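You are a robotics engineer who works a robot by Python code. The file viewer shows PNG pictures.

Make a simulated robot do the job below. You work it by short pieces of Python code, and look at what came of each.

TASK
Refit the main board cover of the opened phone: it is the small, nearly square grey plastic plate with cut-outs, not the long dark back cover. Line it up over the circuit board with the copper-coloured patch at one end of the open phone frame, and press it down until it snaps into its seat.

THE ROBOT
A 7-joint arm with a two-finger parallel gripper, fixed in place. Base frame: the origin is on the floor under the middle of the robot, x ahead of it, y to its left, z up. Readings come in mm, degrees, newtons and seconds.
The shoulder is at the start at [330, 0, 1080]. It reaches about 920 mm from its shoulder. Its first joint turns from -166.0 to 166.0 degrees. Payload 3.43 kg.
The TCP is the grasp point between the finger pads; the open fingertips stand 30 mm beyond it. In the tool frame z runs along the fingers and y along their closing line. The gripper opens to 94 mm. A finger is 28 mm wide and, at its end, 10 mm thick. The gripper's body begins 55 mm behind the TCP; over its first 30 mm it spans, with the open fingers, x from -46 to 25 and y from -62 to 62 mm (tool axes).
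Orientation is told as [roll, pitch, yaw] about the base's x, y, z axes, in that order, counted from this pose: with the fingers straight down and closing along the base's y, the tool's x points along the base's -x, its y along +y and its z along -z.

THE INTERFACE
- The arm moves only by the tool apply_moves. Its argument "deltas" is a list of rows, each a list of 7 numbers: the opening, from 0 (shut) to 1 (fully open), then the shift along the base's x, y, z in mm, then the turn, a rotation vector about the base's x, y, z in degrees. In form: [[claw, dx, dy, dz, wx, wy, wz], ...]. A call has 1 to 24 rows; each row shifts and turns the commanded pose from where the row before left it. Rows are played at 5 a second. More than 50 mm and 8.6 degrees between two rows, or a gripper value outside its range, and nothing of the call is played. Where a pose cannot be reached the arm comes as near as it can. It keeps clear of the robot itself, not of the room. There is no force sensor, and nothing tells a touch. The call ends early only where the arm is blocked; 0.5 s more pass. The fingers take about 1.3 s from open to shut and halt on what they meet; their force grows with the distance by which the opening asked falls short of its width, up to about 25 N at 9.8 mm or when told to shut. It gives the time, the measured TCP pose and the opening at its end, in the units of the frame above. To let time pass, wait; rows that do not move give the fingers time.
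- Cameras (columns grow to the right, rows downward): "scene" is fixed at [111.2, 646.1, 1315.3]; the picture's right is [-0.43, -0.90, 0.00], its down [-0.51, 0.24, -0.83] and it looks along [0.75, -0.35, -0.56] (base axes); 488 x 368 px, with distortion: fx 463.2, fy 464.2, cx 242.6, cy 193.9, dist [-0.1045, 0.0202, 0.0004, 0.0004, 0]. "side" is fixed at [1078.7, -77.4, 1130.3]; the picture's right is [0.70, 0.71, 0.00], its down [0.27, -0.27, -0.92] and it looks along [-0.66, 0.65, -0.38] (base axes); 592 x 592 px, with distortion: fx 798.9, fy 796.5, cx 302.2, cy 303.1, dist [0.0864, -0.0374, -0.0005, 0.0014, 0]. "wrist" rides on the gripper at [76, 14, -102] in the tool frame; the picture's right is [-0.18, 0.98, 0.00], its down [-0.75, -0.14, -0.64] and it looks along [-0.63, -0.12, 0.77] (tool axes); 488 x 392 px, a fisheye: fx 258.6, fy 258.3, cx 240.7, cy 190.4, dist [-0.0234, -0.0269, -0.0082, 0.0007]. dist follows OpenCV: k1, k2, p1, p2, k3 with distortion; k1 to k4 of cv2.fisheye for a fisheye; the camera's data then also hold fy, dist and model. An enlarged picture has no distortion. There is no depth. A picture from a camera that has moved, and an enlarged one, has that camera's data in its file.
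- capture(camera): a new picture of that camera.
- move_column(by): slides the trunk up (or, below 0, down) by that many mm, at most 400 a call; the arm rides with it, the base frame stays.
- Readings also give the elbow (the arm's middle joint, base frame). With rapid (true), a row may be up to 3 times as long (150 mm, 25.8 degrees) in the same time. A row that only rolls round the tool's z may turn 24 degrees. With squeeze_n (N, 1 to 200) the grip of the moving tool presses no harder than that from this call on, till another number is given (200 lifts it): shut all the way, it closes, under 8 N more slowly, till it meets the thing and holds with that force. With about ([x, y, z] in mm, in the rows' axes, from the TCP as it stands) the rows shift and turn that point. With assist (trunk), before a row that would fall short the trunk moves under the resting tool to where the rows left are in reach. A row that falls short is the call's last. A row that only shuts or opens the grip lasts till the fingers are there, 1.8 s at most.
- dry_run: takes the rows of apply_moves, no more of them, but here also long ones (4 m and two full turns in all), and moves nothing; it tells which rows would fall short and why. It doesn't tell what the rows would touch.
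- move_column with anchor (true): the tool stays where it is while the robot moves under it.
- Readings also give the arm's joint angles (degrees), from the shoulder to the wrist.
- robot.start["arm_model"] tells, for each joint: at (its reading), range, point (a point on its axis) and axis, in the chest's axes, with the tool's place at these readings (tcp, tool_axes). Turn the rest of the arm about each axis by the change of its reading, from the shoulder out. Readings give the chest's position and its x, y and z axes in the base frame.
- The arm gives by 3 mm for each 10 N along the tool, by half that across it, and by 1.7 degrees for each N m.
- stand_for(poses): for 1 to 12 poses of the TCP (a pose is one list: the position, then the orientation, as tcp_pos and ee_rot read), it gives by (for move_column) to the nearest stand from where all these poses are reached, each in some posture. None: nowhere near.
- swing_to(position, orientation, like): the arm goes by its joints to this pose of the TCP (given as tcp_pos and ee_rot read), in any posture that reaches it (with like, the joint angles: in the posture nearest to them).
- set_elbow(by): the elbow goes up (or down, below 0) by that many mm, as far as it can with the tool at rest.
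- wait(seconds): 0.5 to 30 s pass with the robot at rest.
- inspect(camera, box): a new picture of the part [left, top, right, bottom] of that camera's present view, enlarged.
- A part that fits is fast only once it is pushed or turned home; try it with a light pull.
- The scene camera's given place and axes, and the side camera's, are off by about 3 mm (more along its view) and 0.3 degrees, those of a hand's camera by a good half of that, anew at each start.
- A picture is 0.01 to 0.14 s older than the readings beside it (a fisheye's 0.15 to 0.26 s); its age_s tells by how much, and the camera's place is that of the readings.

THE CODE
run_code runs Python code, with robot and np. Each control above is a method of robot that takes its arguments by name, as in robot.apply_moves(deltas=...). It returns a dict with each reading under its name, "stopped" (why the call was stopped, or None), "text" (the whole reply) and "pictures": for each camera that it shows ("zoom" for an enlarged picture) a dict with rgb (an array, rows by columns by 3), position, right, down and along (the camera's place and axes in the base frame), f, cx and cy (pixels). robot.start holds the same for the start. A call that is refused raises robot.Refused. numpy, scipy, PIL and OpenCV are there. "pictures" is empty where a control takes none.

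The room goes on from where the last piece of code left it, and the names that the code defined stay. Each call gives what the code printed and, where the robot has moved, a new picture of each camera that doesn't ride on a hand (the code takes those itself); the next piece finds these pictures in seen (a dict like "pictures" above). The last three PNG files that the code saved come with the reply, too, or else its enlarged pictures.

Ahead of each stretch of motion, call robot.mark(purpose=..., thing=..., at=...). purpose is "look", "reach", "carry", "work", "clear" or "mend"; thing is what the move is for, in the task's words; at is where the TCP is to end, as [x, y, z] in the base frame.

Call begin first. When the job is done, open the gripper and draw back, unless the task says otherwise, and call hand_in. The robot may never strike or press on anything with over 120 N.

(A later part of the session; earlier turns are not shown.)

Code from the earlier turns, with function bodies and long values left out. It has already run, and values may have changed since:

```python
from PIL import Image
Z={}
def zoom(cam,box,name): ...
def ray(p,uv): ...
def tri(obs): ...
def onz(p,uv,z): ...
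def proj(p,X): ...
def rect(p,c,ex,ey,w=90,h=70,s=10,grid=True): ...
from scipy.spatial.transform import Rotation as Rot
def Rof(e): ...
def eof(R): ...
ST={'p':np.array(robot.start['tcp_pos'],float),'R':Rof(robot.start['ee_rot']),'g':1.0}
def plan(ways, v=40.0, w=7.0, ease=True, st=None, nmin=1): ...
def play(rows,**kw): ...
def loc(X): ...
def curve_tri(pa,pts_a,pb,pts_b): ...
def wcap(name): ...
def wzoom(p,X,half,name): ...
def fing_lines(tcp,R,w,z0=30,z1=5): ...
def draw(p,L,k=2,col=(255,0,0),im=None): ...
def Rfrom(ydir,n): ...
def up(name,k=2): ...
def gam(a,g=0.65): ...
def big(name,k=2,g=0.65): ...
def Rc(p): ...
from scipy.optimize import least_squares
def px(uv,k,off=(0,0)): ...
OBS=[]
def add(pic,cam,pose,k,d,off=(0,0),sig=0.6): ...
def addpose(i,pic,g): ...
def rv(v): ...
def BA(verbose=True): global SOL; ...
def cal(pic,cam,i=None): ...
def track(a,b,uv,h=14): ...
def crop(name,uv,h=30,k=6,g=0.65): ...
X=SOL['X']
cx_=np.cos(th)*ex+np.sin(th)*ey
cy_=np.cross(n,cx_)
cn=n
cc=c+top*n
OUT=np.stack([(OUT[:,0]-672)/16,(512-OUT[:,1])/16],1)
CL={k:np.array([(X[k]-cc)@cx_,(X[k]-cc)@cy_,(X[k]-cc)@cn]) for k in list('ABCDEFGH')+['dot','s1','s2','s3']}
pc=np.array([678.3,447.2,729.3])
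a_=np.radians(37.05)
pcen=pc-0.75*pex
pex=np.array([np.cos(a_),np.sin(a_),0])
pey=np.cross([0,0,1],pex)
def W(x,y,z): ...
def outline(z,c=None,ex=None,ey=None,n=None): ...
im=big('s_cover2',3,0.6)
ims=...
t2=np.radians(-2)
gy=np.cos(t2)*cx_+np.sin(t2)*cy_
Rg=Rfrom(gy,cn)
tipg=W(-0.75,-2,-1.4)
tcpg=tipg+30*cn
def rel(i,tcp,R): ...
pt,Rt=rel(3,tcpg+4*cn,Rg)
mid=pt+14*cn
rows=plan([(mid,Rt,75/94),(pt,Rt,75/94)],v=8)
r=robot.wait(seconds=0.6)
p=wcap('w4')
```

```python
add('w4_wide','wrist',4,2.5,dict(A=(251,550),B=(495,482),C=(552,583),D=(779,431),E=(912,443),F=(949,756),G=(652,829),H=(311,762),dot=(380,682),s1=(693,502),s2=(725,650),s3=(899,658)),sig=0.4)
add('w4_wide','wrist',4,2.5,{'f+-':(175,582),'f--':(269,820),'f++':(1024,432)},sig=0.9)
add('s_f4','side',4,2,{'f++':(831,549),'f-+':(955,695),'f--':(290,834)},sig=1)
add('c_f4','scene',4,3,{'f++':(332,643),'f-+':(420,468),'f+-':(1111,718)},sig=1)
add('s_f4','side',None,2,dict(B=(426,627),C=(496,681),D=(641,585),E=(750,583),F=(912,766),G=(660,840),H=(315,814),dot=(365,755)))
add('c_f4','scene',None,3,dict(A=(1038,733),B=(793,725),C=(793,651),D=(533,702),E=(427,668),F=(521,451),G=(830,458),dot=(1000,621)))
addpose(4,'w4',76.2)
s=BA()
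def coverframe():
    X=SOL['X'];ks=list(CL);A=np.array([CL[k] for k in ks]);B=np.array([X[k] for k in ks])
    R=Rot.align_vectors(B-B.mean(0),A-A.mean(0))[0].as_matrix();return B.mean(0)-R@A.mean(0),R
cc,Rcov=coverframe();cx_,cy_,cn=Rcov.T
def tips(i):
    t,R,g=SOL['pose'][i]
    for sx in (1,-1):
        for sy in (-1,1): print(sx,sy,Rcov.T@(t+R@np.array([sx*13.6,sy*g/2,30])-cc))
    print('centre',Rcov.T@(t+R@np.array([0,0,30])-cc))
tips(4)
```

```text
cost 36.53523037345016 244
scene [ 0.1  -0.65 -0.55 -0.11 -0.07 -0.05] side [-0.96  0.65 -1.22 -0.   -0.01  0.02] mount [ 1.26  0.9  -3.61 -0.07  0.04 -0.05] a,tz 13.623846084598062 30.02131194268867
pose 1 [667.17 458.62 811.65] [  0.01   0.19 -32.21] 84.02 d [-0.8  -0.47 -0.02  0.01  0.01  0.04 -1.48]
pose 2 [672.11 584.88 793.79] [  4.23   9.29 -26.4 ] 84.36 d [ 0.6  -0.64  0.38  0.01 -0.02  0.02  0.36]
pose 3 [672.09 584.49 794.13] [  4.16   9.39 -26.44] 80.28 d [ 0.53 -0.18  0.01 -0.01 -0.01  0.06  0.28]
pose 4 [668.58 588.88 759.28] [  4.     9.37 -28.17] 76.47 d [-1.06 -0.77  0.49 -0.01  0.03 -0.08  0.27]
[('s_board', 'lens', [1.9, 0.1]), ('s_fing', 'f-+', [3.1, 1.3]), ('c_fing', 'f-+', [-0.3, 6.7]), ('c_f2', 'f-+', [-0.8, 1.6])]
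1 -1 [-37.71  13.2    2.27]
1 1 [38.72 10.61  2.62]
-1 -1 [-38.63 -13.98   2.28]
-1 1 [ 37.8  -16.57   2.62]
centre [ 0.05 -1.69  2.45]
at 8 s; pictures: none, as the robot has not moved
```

```python
gy=np.cos(t2)*cx_+np.sin(t2)*cy_;Rg=Rfrom(gy,cn)
tcpg=cc+Rcov@np.array([-0.7,-1.8,-1.5])+30*cn
pt,Rt=rel(4,tcpg,Rg)
rows=plan([(pt,Rt,75/94)],v=3,nmin=2)
r=play(rows)
r=robot.wait(seconds=0.5);ST['r']=r;print(r['text'])
def snap(i):
    p=wcap(f'w{i}')
    q=zoom('wrist',[164,62,334,198],f'w{i}_wide');q['tcp']=p['tcp']
    zoom('side',[422,325,540,405],f's_f{i}');zoom('scene',[85,275,170,335],f'c_f{i}')
    Image.fromarray(big(f'w{i}_wide',2.5)).save('a1.png');Image.fromarray(big(f's_f{i}',2)).save('a2.png');Image.fromarray(big(f'c_f{i}',3)).save('a3.png')
snap(5)
```

```text
stopped None | cmd [668.9  588.84 755.  ] [  3.37   9.36 -28.24] | meas [667.8, 588.2, 756.4] [3.4, 9.3, -28.2] w 75.0 q [-77.6, 79.7, 86.4, 31.9, -71.4, -82.5, 72.8]
t: 9.7
tcp_pos: [667.8, 588.2, 756.4]
ee_rot: [3.4, 9.4, -28.2]
gripper_width: 75.0
joint angles: [-77.6, 79.7, 86.3, 31.9, -71.4, -82.5, 72.8]
elbow: [448.2, 353.1, 1013.1]
trunk travel left (down, up): [-275.0, 335.0]
chest position: [330.3, -0.5, 1077.8]
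chest axes: [[1.0, 0.0, -0.0001], [0.0, 1.0, -0.0001], [0.0001, 0.0001, 1.0]]
w5_wide (488, 488, 3) {'position': array([619.8, 624.2, 869.8]), 'right': array([0.63, 0.77, 0.03]), 'down': array([ 0.66, -0.56,  0.5 ]), 'along': array([ 0.4 , -0.3 , -0.87]), 'f': 640.6, 'cx': 217.5, 'cy': 420.0, 'age_s': 0.248}
s_f5 (592, 592, 3) {'position': array([1078.7,  -77.4, 1130.3]), 'right': array([0.7 , 0.71, 0.  ]), 'down': array([ 0.27, -0.27, -0.92]), 'along': array([-0.66,  0.65, -0.38]), 'f': 4061.6, 'cx': -606.7, 'cy': -18.7, 'age_s': 0.1}
c_f5 (372, 488, 3) {'position': array([ 111.2,  646.1, 1315.3]), 'right': array([-0.43, -0.9 ,  0.  ]), 'down': array([-0.51,  0.24, -0.83]), 'along': array([ 0.75, -0.35, -0.56]), 'f': 2565.6, 'cx': 892.6, 'cy': -438.0, 'age_s': 0.098}
at 10 s; pictures: scene, side, a1.png, a2.png, a3.png
```

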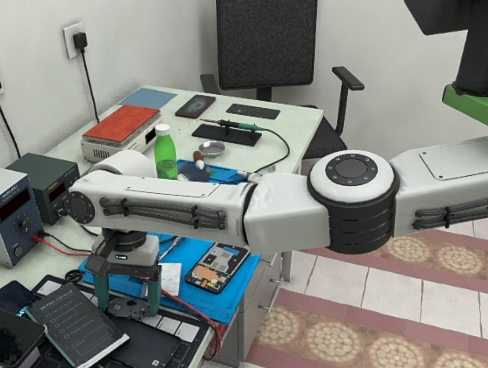

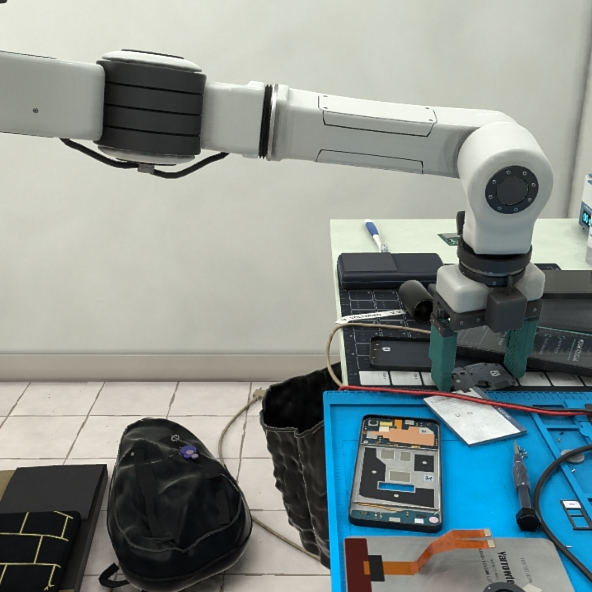

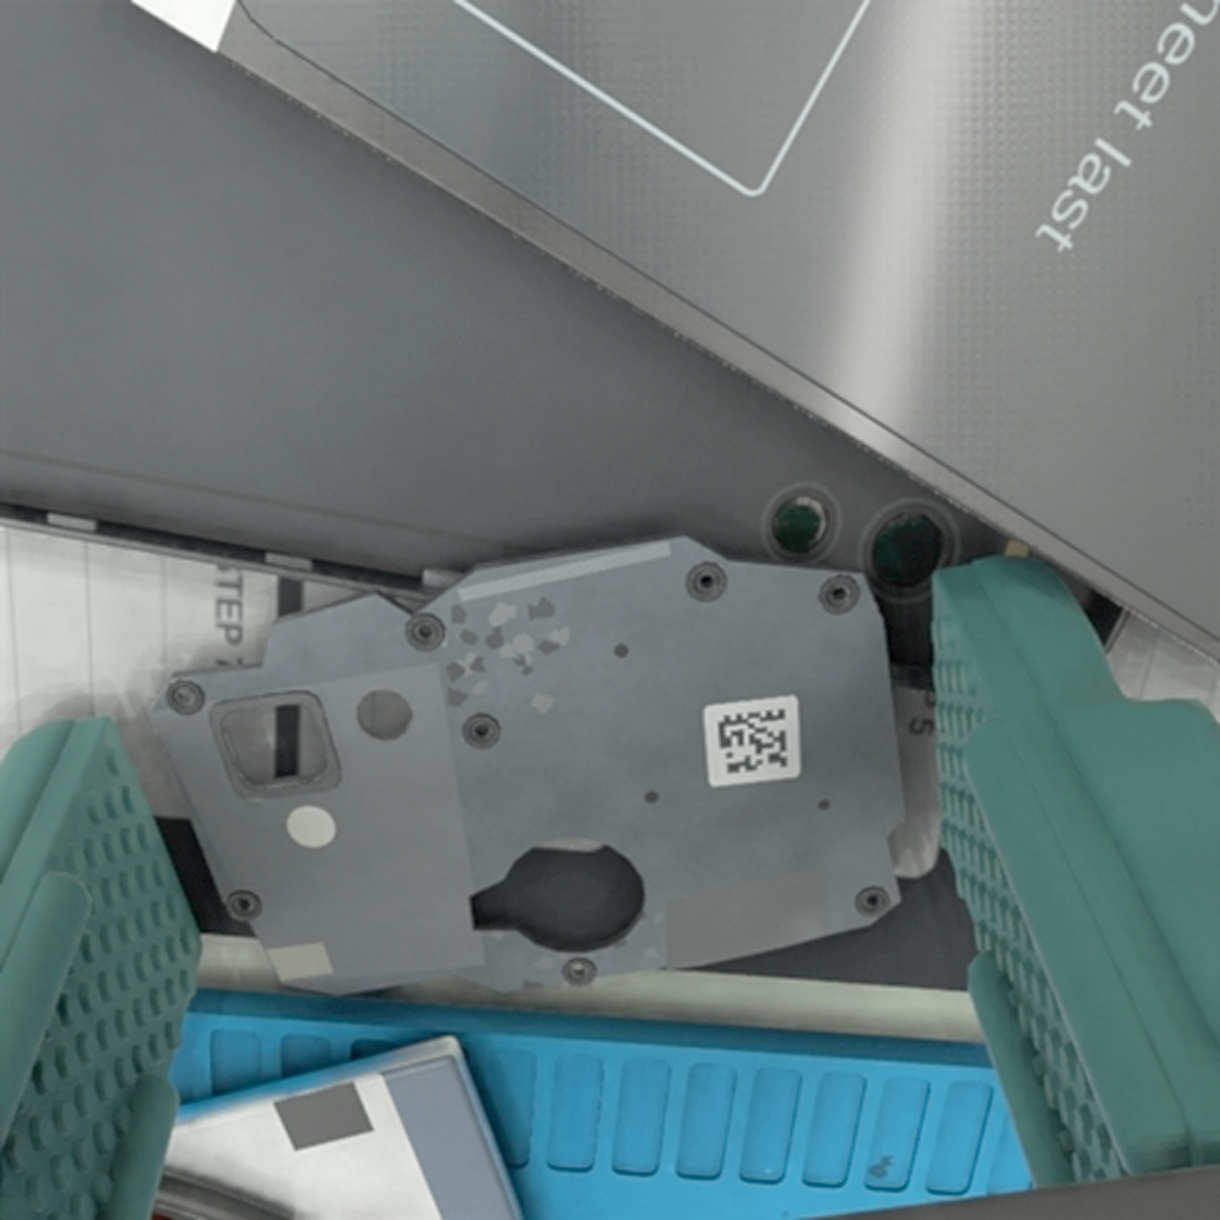

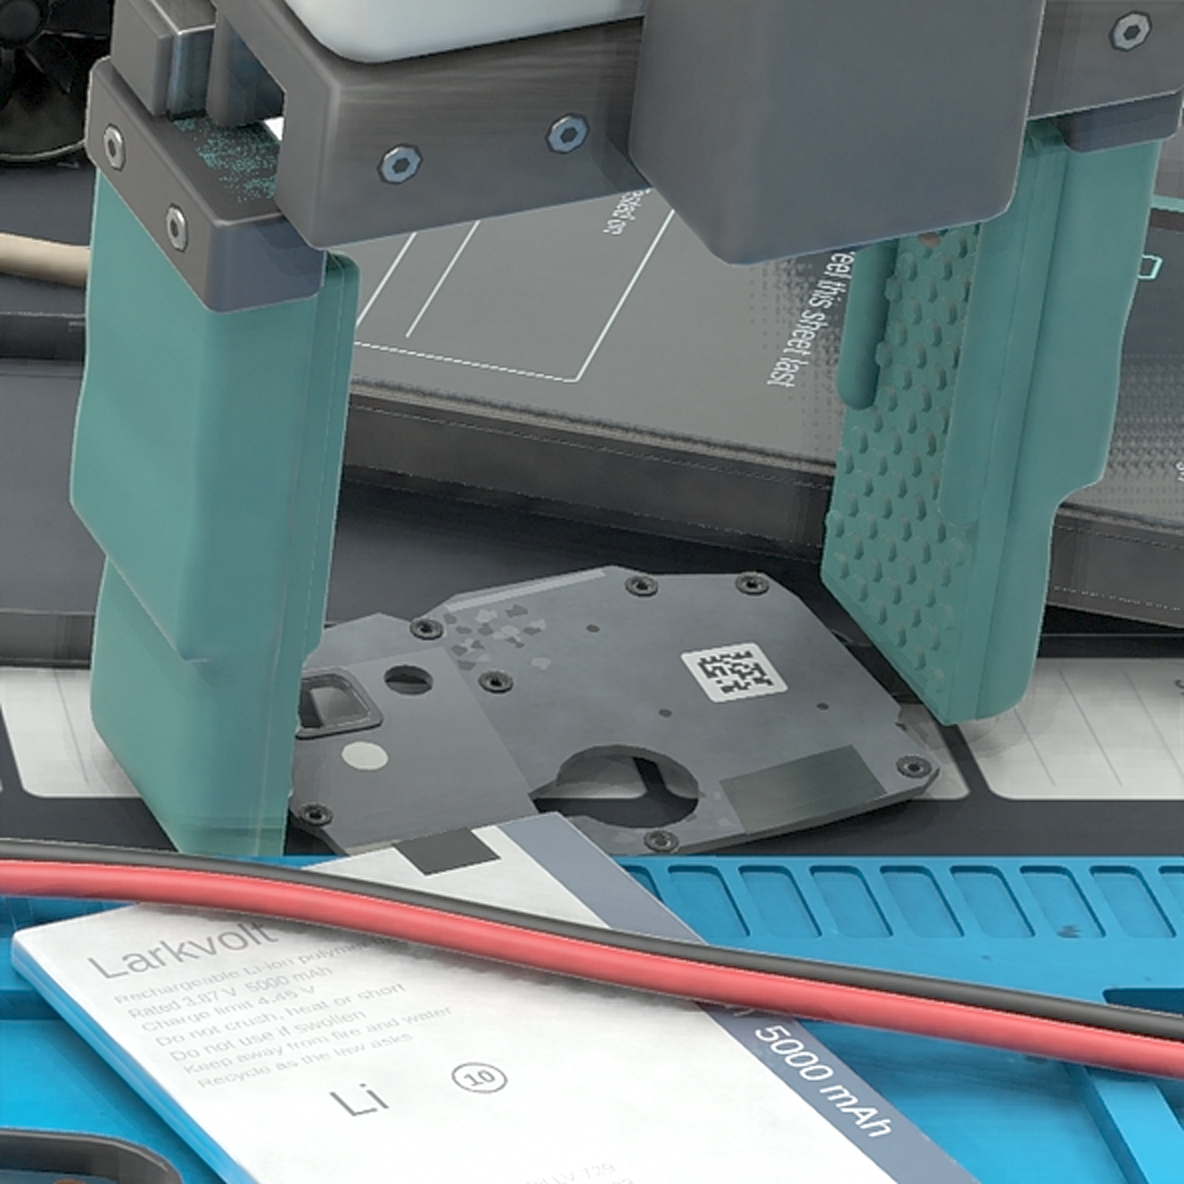

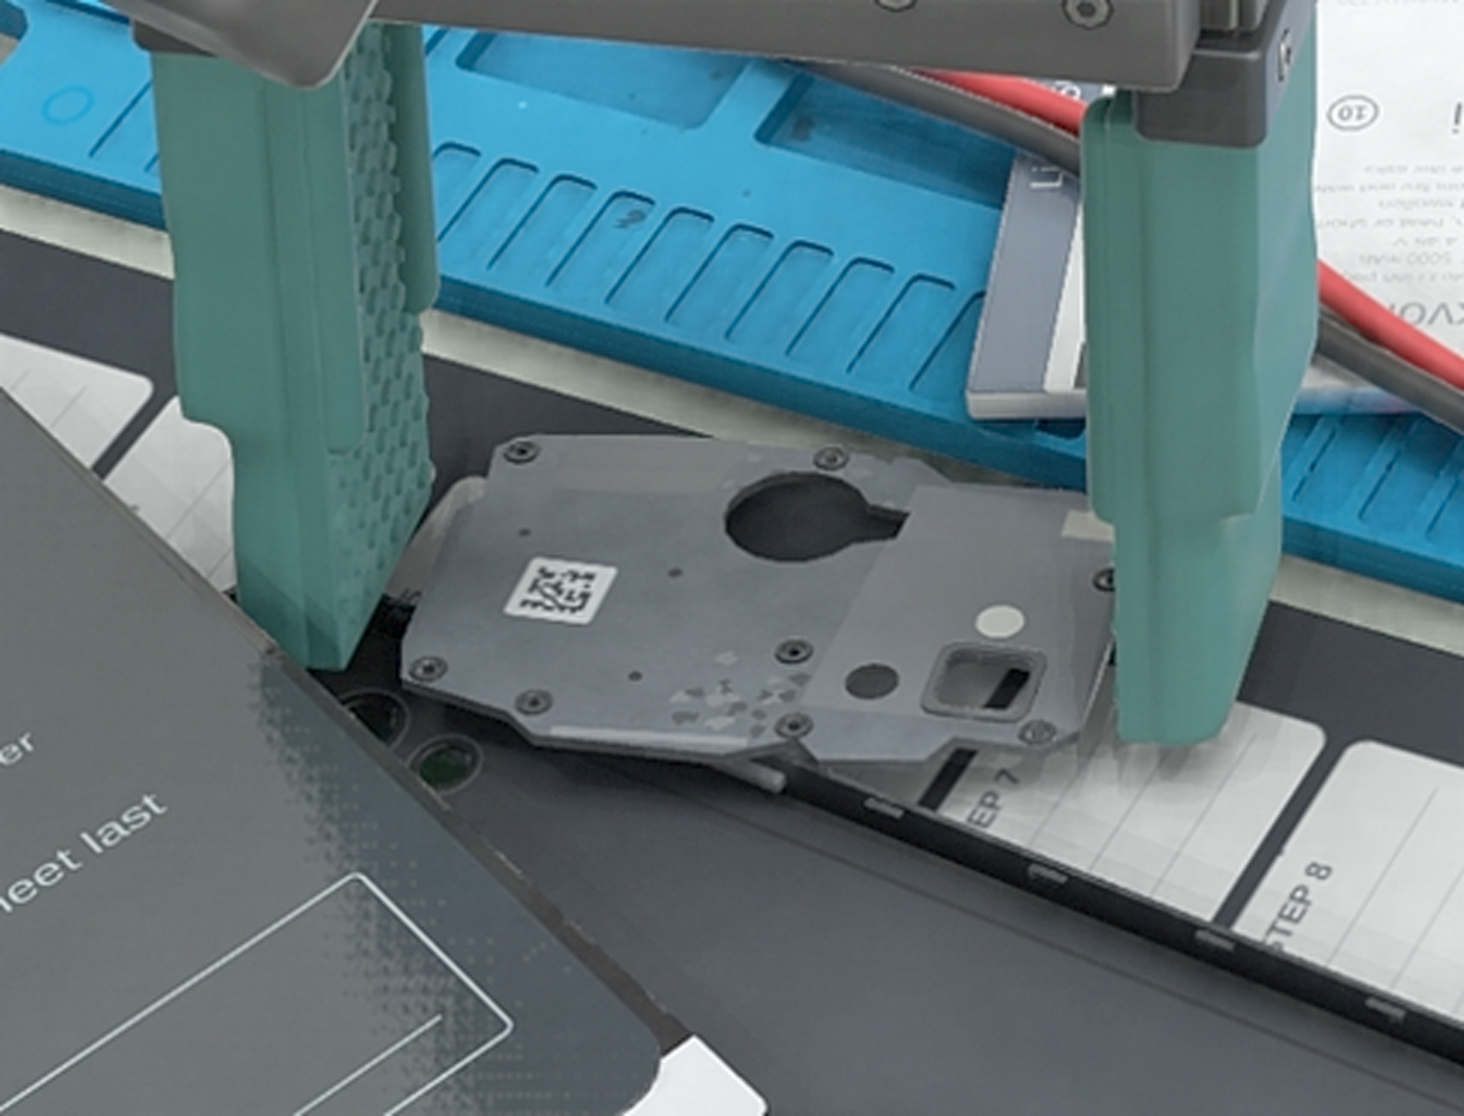

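```python
add('w5_wide','wrist',5,2.5,dict(A=(184,695),B=(425,631),C=(481,730),D=(706,581),E=(838,593),F=(872,900),G=(578,970),H=(243,904),dot=(311,826),s1=(621,651),s2=(651,797),s3=(824,804)),sig=0.4)
add('w5_wide','wrist',5,2.5,{'f+-':(110,716),'f--':(202,948),'f++':(932,571)},sig=0.9)
add('s_f5','side',5,2,{'f++':(821,577),'f-+':(945,726)},sig=1)
add('c_f5','scene',5,3,{'f++':(345,669),'f-+':(432,495),'f+-':(1119,741)},sig=1)
addpose(5,'w5',76.3)
s=BA();cc,Rcov=coverframe();cx_,cy_,cn=Rcov.T;tips(5)
for o in OBS:
    if o[0]=='s_f4' and len(o[3])==1: print(o[3],track('s_f4','s_f5',o[4],h=8))
print(track('s_f4','s_f5',(38,162),h=8),track('c_f4','c_f5',(349,292),h=8))
```

```text
cost 43.51281752752293 287
scene [-0.17 -0.61 -0.19 -0.09 -0.06 -0.06] side [-1.21  0.41 -1.46  0.02  0.    0.  ] mount [ 1.25  0.93 -3.69 -0.08  0.05 -0.05] a,tz 13.638605119486654 30.018685529014057
pose 1 [666.95 458.71 811.63] [  0.01   0.2  -32.22] 84.06 d [-1.01 -0.37 -0.04  0.01  0.02  0.02 -1.44]
pose 2 [671.93 585.02 793.8 ] [  4.23   9.3  -26.41] 84.4 d [ 0.42 -0.5   0.38  0.02 -0.01  0.01  0.4 ]
pose 3 [671.91 584.64 794.15] [  4.16   9.4  -26.45] 80.31 d [ 0.35 -0.04  0.04 -0.01  0.    0.05  0.31]
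pose 4 [668.38 589.04 759.3 ] [  4.     9.38 -28.18] 76.51 d [-1.26 -0.61  0.51 -0.    0.04 -0.1   0.31]
pose 5 [668.13 588.84 756.08] [  3.56   9.48 -28.23] 76.33 d [ 0.9  -1.17  0.11 -0.03 -0.04  0.07  0.03]
[('s_board', 'lens', [1.9, 0.2]), ('s_fing', 'f-+', [3.0, 1.4]), ('c_fing', 'f-+', [-0.2, 6.7]), ('c_f2', 'f-+', [-0.7, 1.6])]
1 -1 [-38.4   12.9   -0.58]
1 1 [37.89 10.26 -0.84]
-1 -1 [-39.34 -14.29  -0.62]
-1 1 [ 36.95 -16.92  -0.88]
centre [-0.73 -2.01 -0.73]
B (array([0.11, 0.07]), np.float32(0.9811475))
C (array([0.13, 0.07]), np.float32(0.9871349))
D (array([-0.01,  0.18]), np.float32(0.96266466))
E (array([0.15, 0.12]), np.float32(0.9587308))
F (array([0.11, 0.13]), np.float32(0.9733495))
G (array([0.1 , 0.06]), np.float32(0.9681165))
H (array([ 0.05, -0.  ]), np.float32(0.99231046))
(array([-1.57, -0.09]), np.float32(0.8966578)) (array([ 0.08, -0.08]), np.float32(0.99605364))
at 10 s; pictures: none, as the robot has not moved
```

```python
r=play([[0,0,0,0,0,0,0]],squeeze_n=5)
r=robot.wait(seconds=0.5);ST['r']=r;print(r['text'])
snap(6)
```

```text
stopped None | cmd [668.9  588.84 755.  ] [  3.37   9.36 -28.24] | meas [667.8, 587.8, 756.4] [3.5, 9.4, -28.4] w 68.2 q [-77.7, 79.7, 86.3, 32.1, -71.3, -82.5, 72.7]
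t: 11.2
tcp_pos: [667.8, 587.9, 756.3]
ee_rot: [3.5, 9.4, -28.4]
gripper_width: 68.2
joint angles: [-77.7, 79.7, 86.3, 32.2, -71.3, -82.5, 72.6]
elbow: [448.2, 353.1, 1013.1]
trunk travel left (down, up): [-275.0, 335.0]
chest position: [330.3, -0.5, 1077.7]
chest axes: [[1.0, 0.0001, -0.0001], [-0.0001, 1.0, -0.0002], [0.0001, 0.0002, 1.0]]
w6_wide (488, 488, 3) {'position': array([619.9, 623.8, 869.8]), 'right': array([0.63, 0.77, 0.03]), 'down': array([ 0.66, -0.56,  0.5 ]), 'along': array([ 0.4 , -0.3 , -0.87]), 'f': 640.6, 'cx': 217.5, 'cy': 420.0, 'age_s': 0.243}
s_f6 (592, 592, 3) {'position': array([1078.7,  -77.4, 1130.3]), 'right': array([0.7 , 0.71, 0.  ]), 'down': array([ 0.27, -0.27, -0.92]), 'along': array([-0.66,  0.65, -0.38]), 'f': 4061.6, 'cx': -606.7, 'cy': -18.7, 'age_s': 0.094}
c_f6 (372, 488, 3) {'position': array([ 111.2,  646.1, 1315.3]), 'right': array([-0.43, -0.9 ,  0.  ]), 'down': array([-0.51,  0.24, -0.83]), 'along': array([ 0.75, -0.35, -0.56]), 'f': 2565.6, 'cx': 892.6, 'cy': -438.0, 'age_s': 0.092}
at 11 s; pictures: scene, side, a1.png, a2.png, a3.png
```

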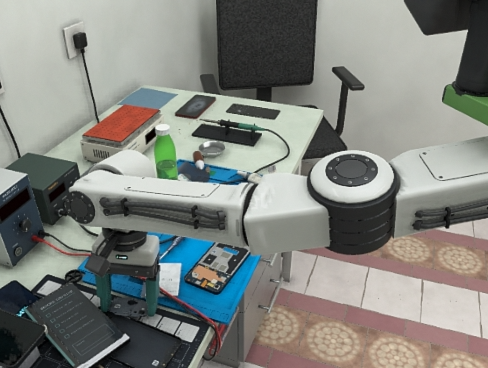

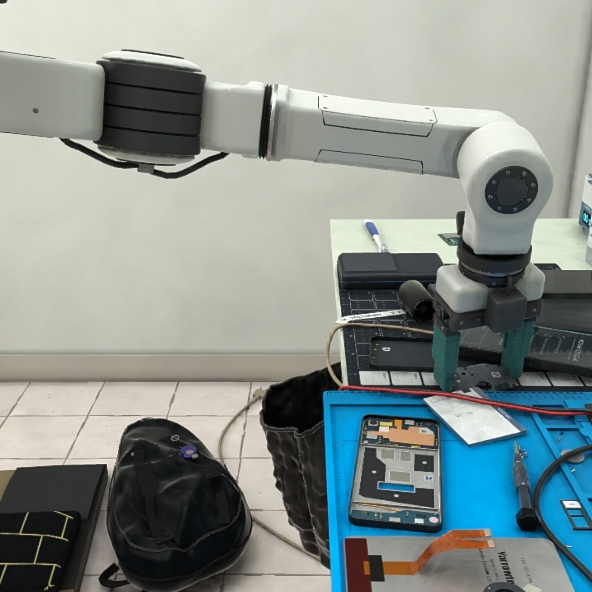

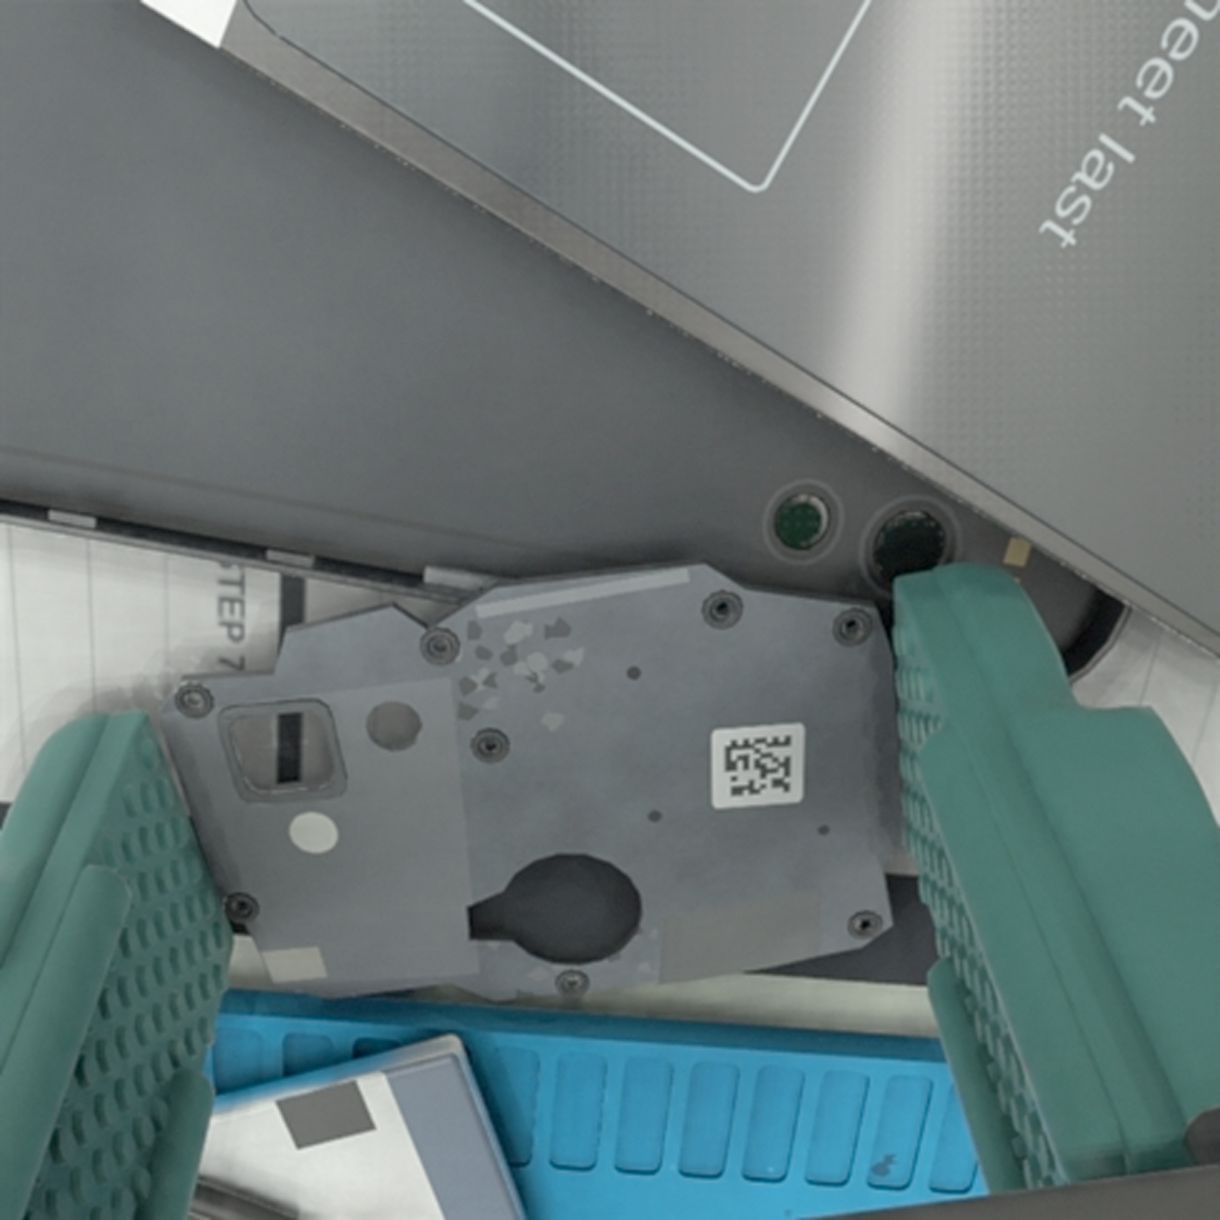

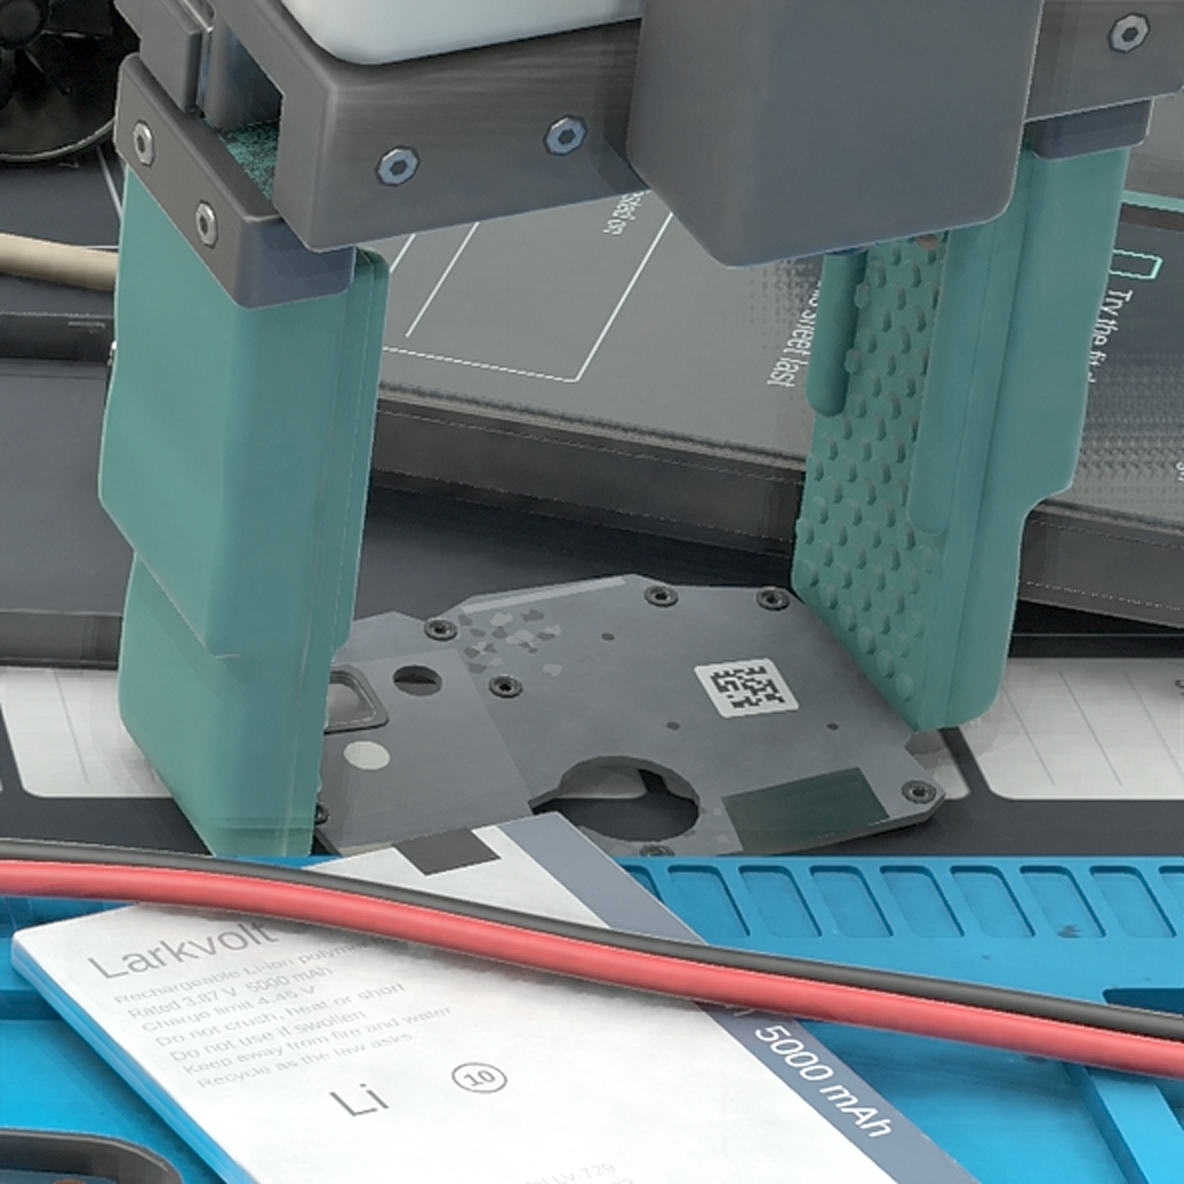

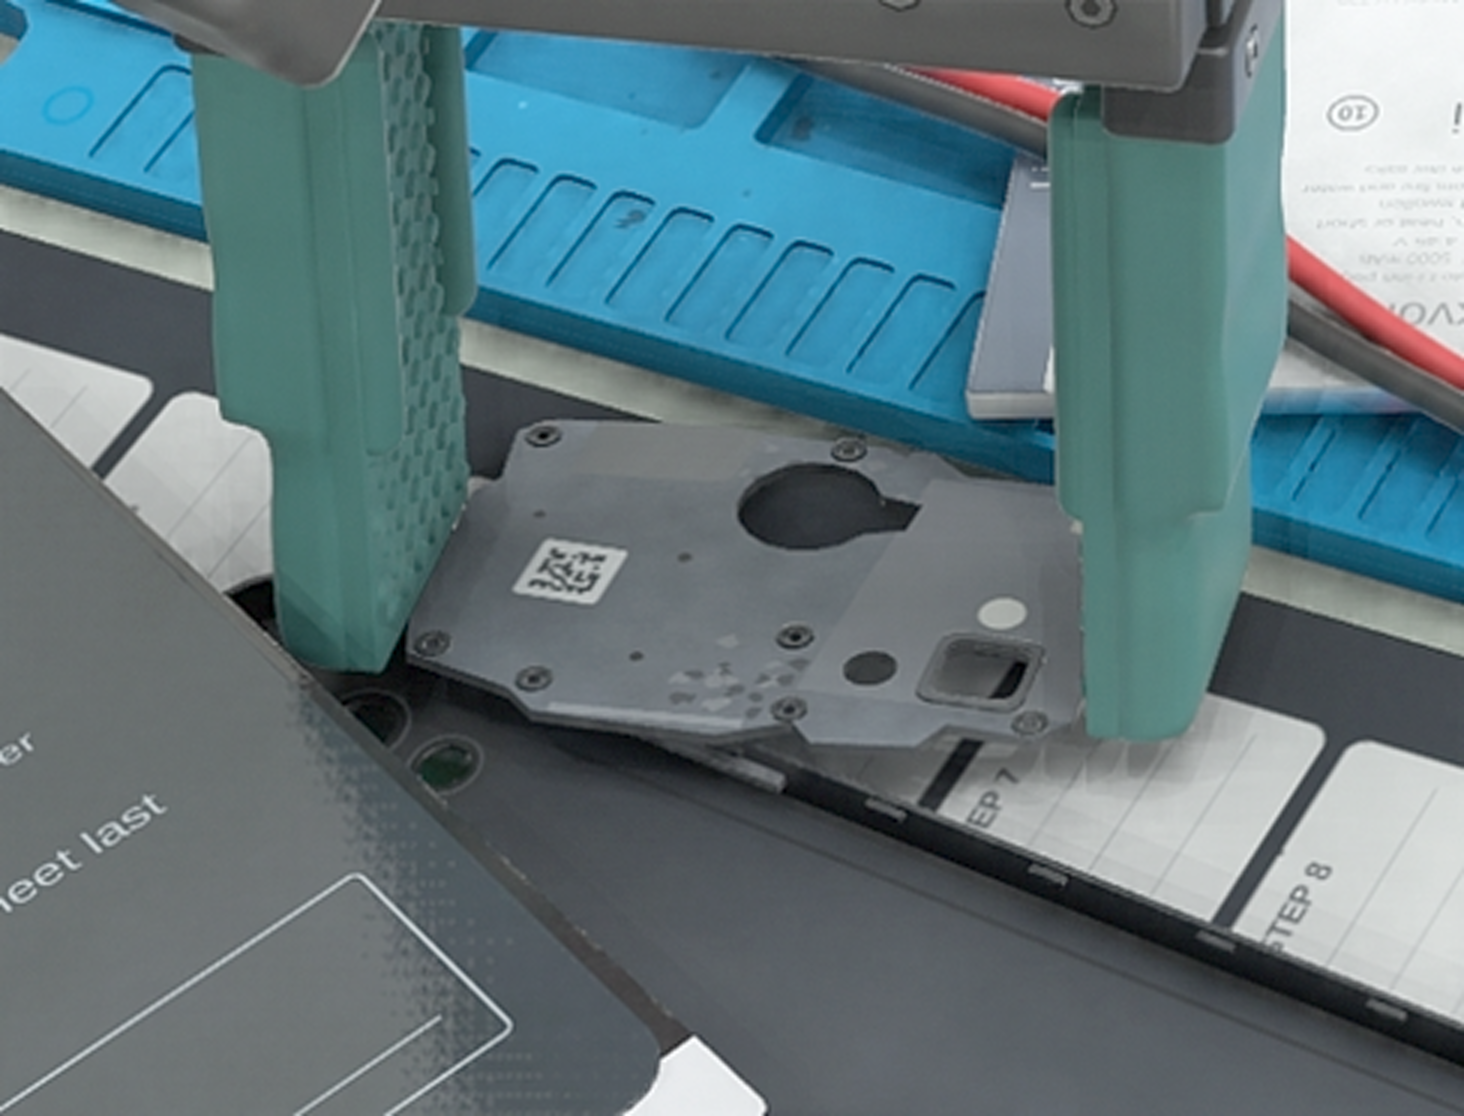

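```python
def fitcover(obs,x0):
    # obs: list (cal pic, name, uv, sigma); x0=(t,R)
    def res(x):
        R=rv(x[3:])@x0[1];t=x0[0]+x[:3]
        return np.concatenate([(proj(p,t+R@CL[k])[0]-np.array(uv))/sg for p,k,uv,sg in obs])
    s=least_squares(res,np.zeros(6));print('rms',np.sqrt(np.mean(s.fun**2)))
    return x0[0]+s.x[:3],rv(s.x[3:])@x0[1]
def toolcam(pic):
    p=dict(Z[pic]);p['position']=SOL['mount'][0];p['right'],p['down'],p['along']=SOL['mount'][1].T;return p
def ob(p,k,d,sg=0.5,off=(0,0)): return [(p,n_,px(uv,k,off),sg) for n_,uv in d.items()]
t5,R5,_=SOL['pose'][5]
d6=dict(A=(194,700),B=(439,646),C=(490,745),D=(722,608),E=(852,625),F=(865,923),G=(571,982),H=(241,906),dot=(314,832),s1=(634,673),s2=(655,816),s3=(824,830))
TC=fitcover(ob(toolcam('w6_wide'),2.5,d6),(R5.T@(cc-t5),R5.T@Rcov));print(TC[0]);print(np.round(TC[1],3).tolist())
print('before',R5.T@(cc-t5),np.round(R5.T@Rcov,3).tolist())
o=ob(cal('s_f6','side'),2,dict(B=(440,629),C=(506,686),D=(660,595),E=(772,599),F=(918,792),dot=(367,755),s1=(608,637),s2=(673,726),s3=(833,726)),0.7)+ob(cal('c_f6','scene'),3,dict(A=(1029,722),B=(789,708),C=(795,636),D=(532,678),E=(431,642),F=(542,435),G=(848,449),dot=(1003,612),s1=(637,656),s2=(685,557),s3=(539,513)),0.5)
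t,R=fitcover(o,(cc,Rcov));print(R5.T@(t-t5),np.round(R5.T@R,3).tolist())
robot.mark(purpose='carry',thing='main board cover',at=[677.7,446.8,765])
rows=plan([(ST['p']+np.array([0.5,-1,12]),ST['R'],0)],v=4)
for x in rows: x[0]=0
r=play(rows)
snap(7)
```

```text
rms 0.5402334638098045
[ 0.39  1.01 28.92]
[[-0.017, 1.0, -0.026], [1.0, 0.017, 0.007], [0.007, -0.026, -1.0]]
before [ 2.04  0.65 29.27] [[0.035, 0.999, 0.001], [0.999, -0.035, -0.003], [-0.003, 0.001, -1.0]]
rms 0.5049995274980488
[ 0.16  0.71 28.9 ] [[-0.018, 1.0, -0.021], [1.0, 0.019, 0.009], [0.009, -0.02, -1.0]]
stopped None | cmd [669.4  587.84 767.  ] [  3.37   9.36 -28.24] | meas [669.1, 587.5, 766.8] [3.6, 9.4, -28.3] w 68.2 q [-78.2, 80.4, 86.0, 33.6, -71.3, -83.7, 72.0]
w7_wide (488, 488, 3) {'position': array([621.1, 622.2, 881.1]), 'right': array([0.63, 0.77, 0.03]), 'down': array([ 0.66, -0.56,  0.5 ]), 'along': array([ 0.4 , -0.3 , -0.87]), 'f': 640.6, 'cx': 217.5, 'cy': 420.0, 'age_s': 0.223}
s_f7 (592, 592, 3) {'position': array([1078.7,  -77.4, 1130.3]), 'right': array([0.7 , 0.71, 0.  ]), 'down': array([ 0.27, -0.27, -0.92]), 'along': array([-0.66,  0.65, -0.38]), 'f': 4061.6, 'cx': -606.7, 'cy': -18.7, 'age_s': 0.075}
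c_f7 (372, 488, 3) {'position': array([ 111.2,  646.1, 1315.3]), 'right': array([-0.43, -0.9 ,  0.  ]), 'down': array([-0.51,  0.24, -0.83]), 'along': array([ 0.75, -0.35, -0.56]), 'f': 2565.6, 'cx': 892.6, 'cy': -438.0, 'age_s': 0.106}
at 12 s; pictures: scene, side, a1.png, a2.png, a3.png
```

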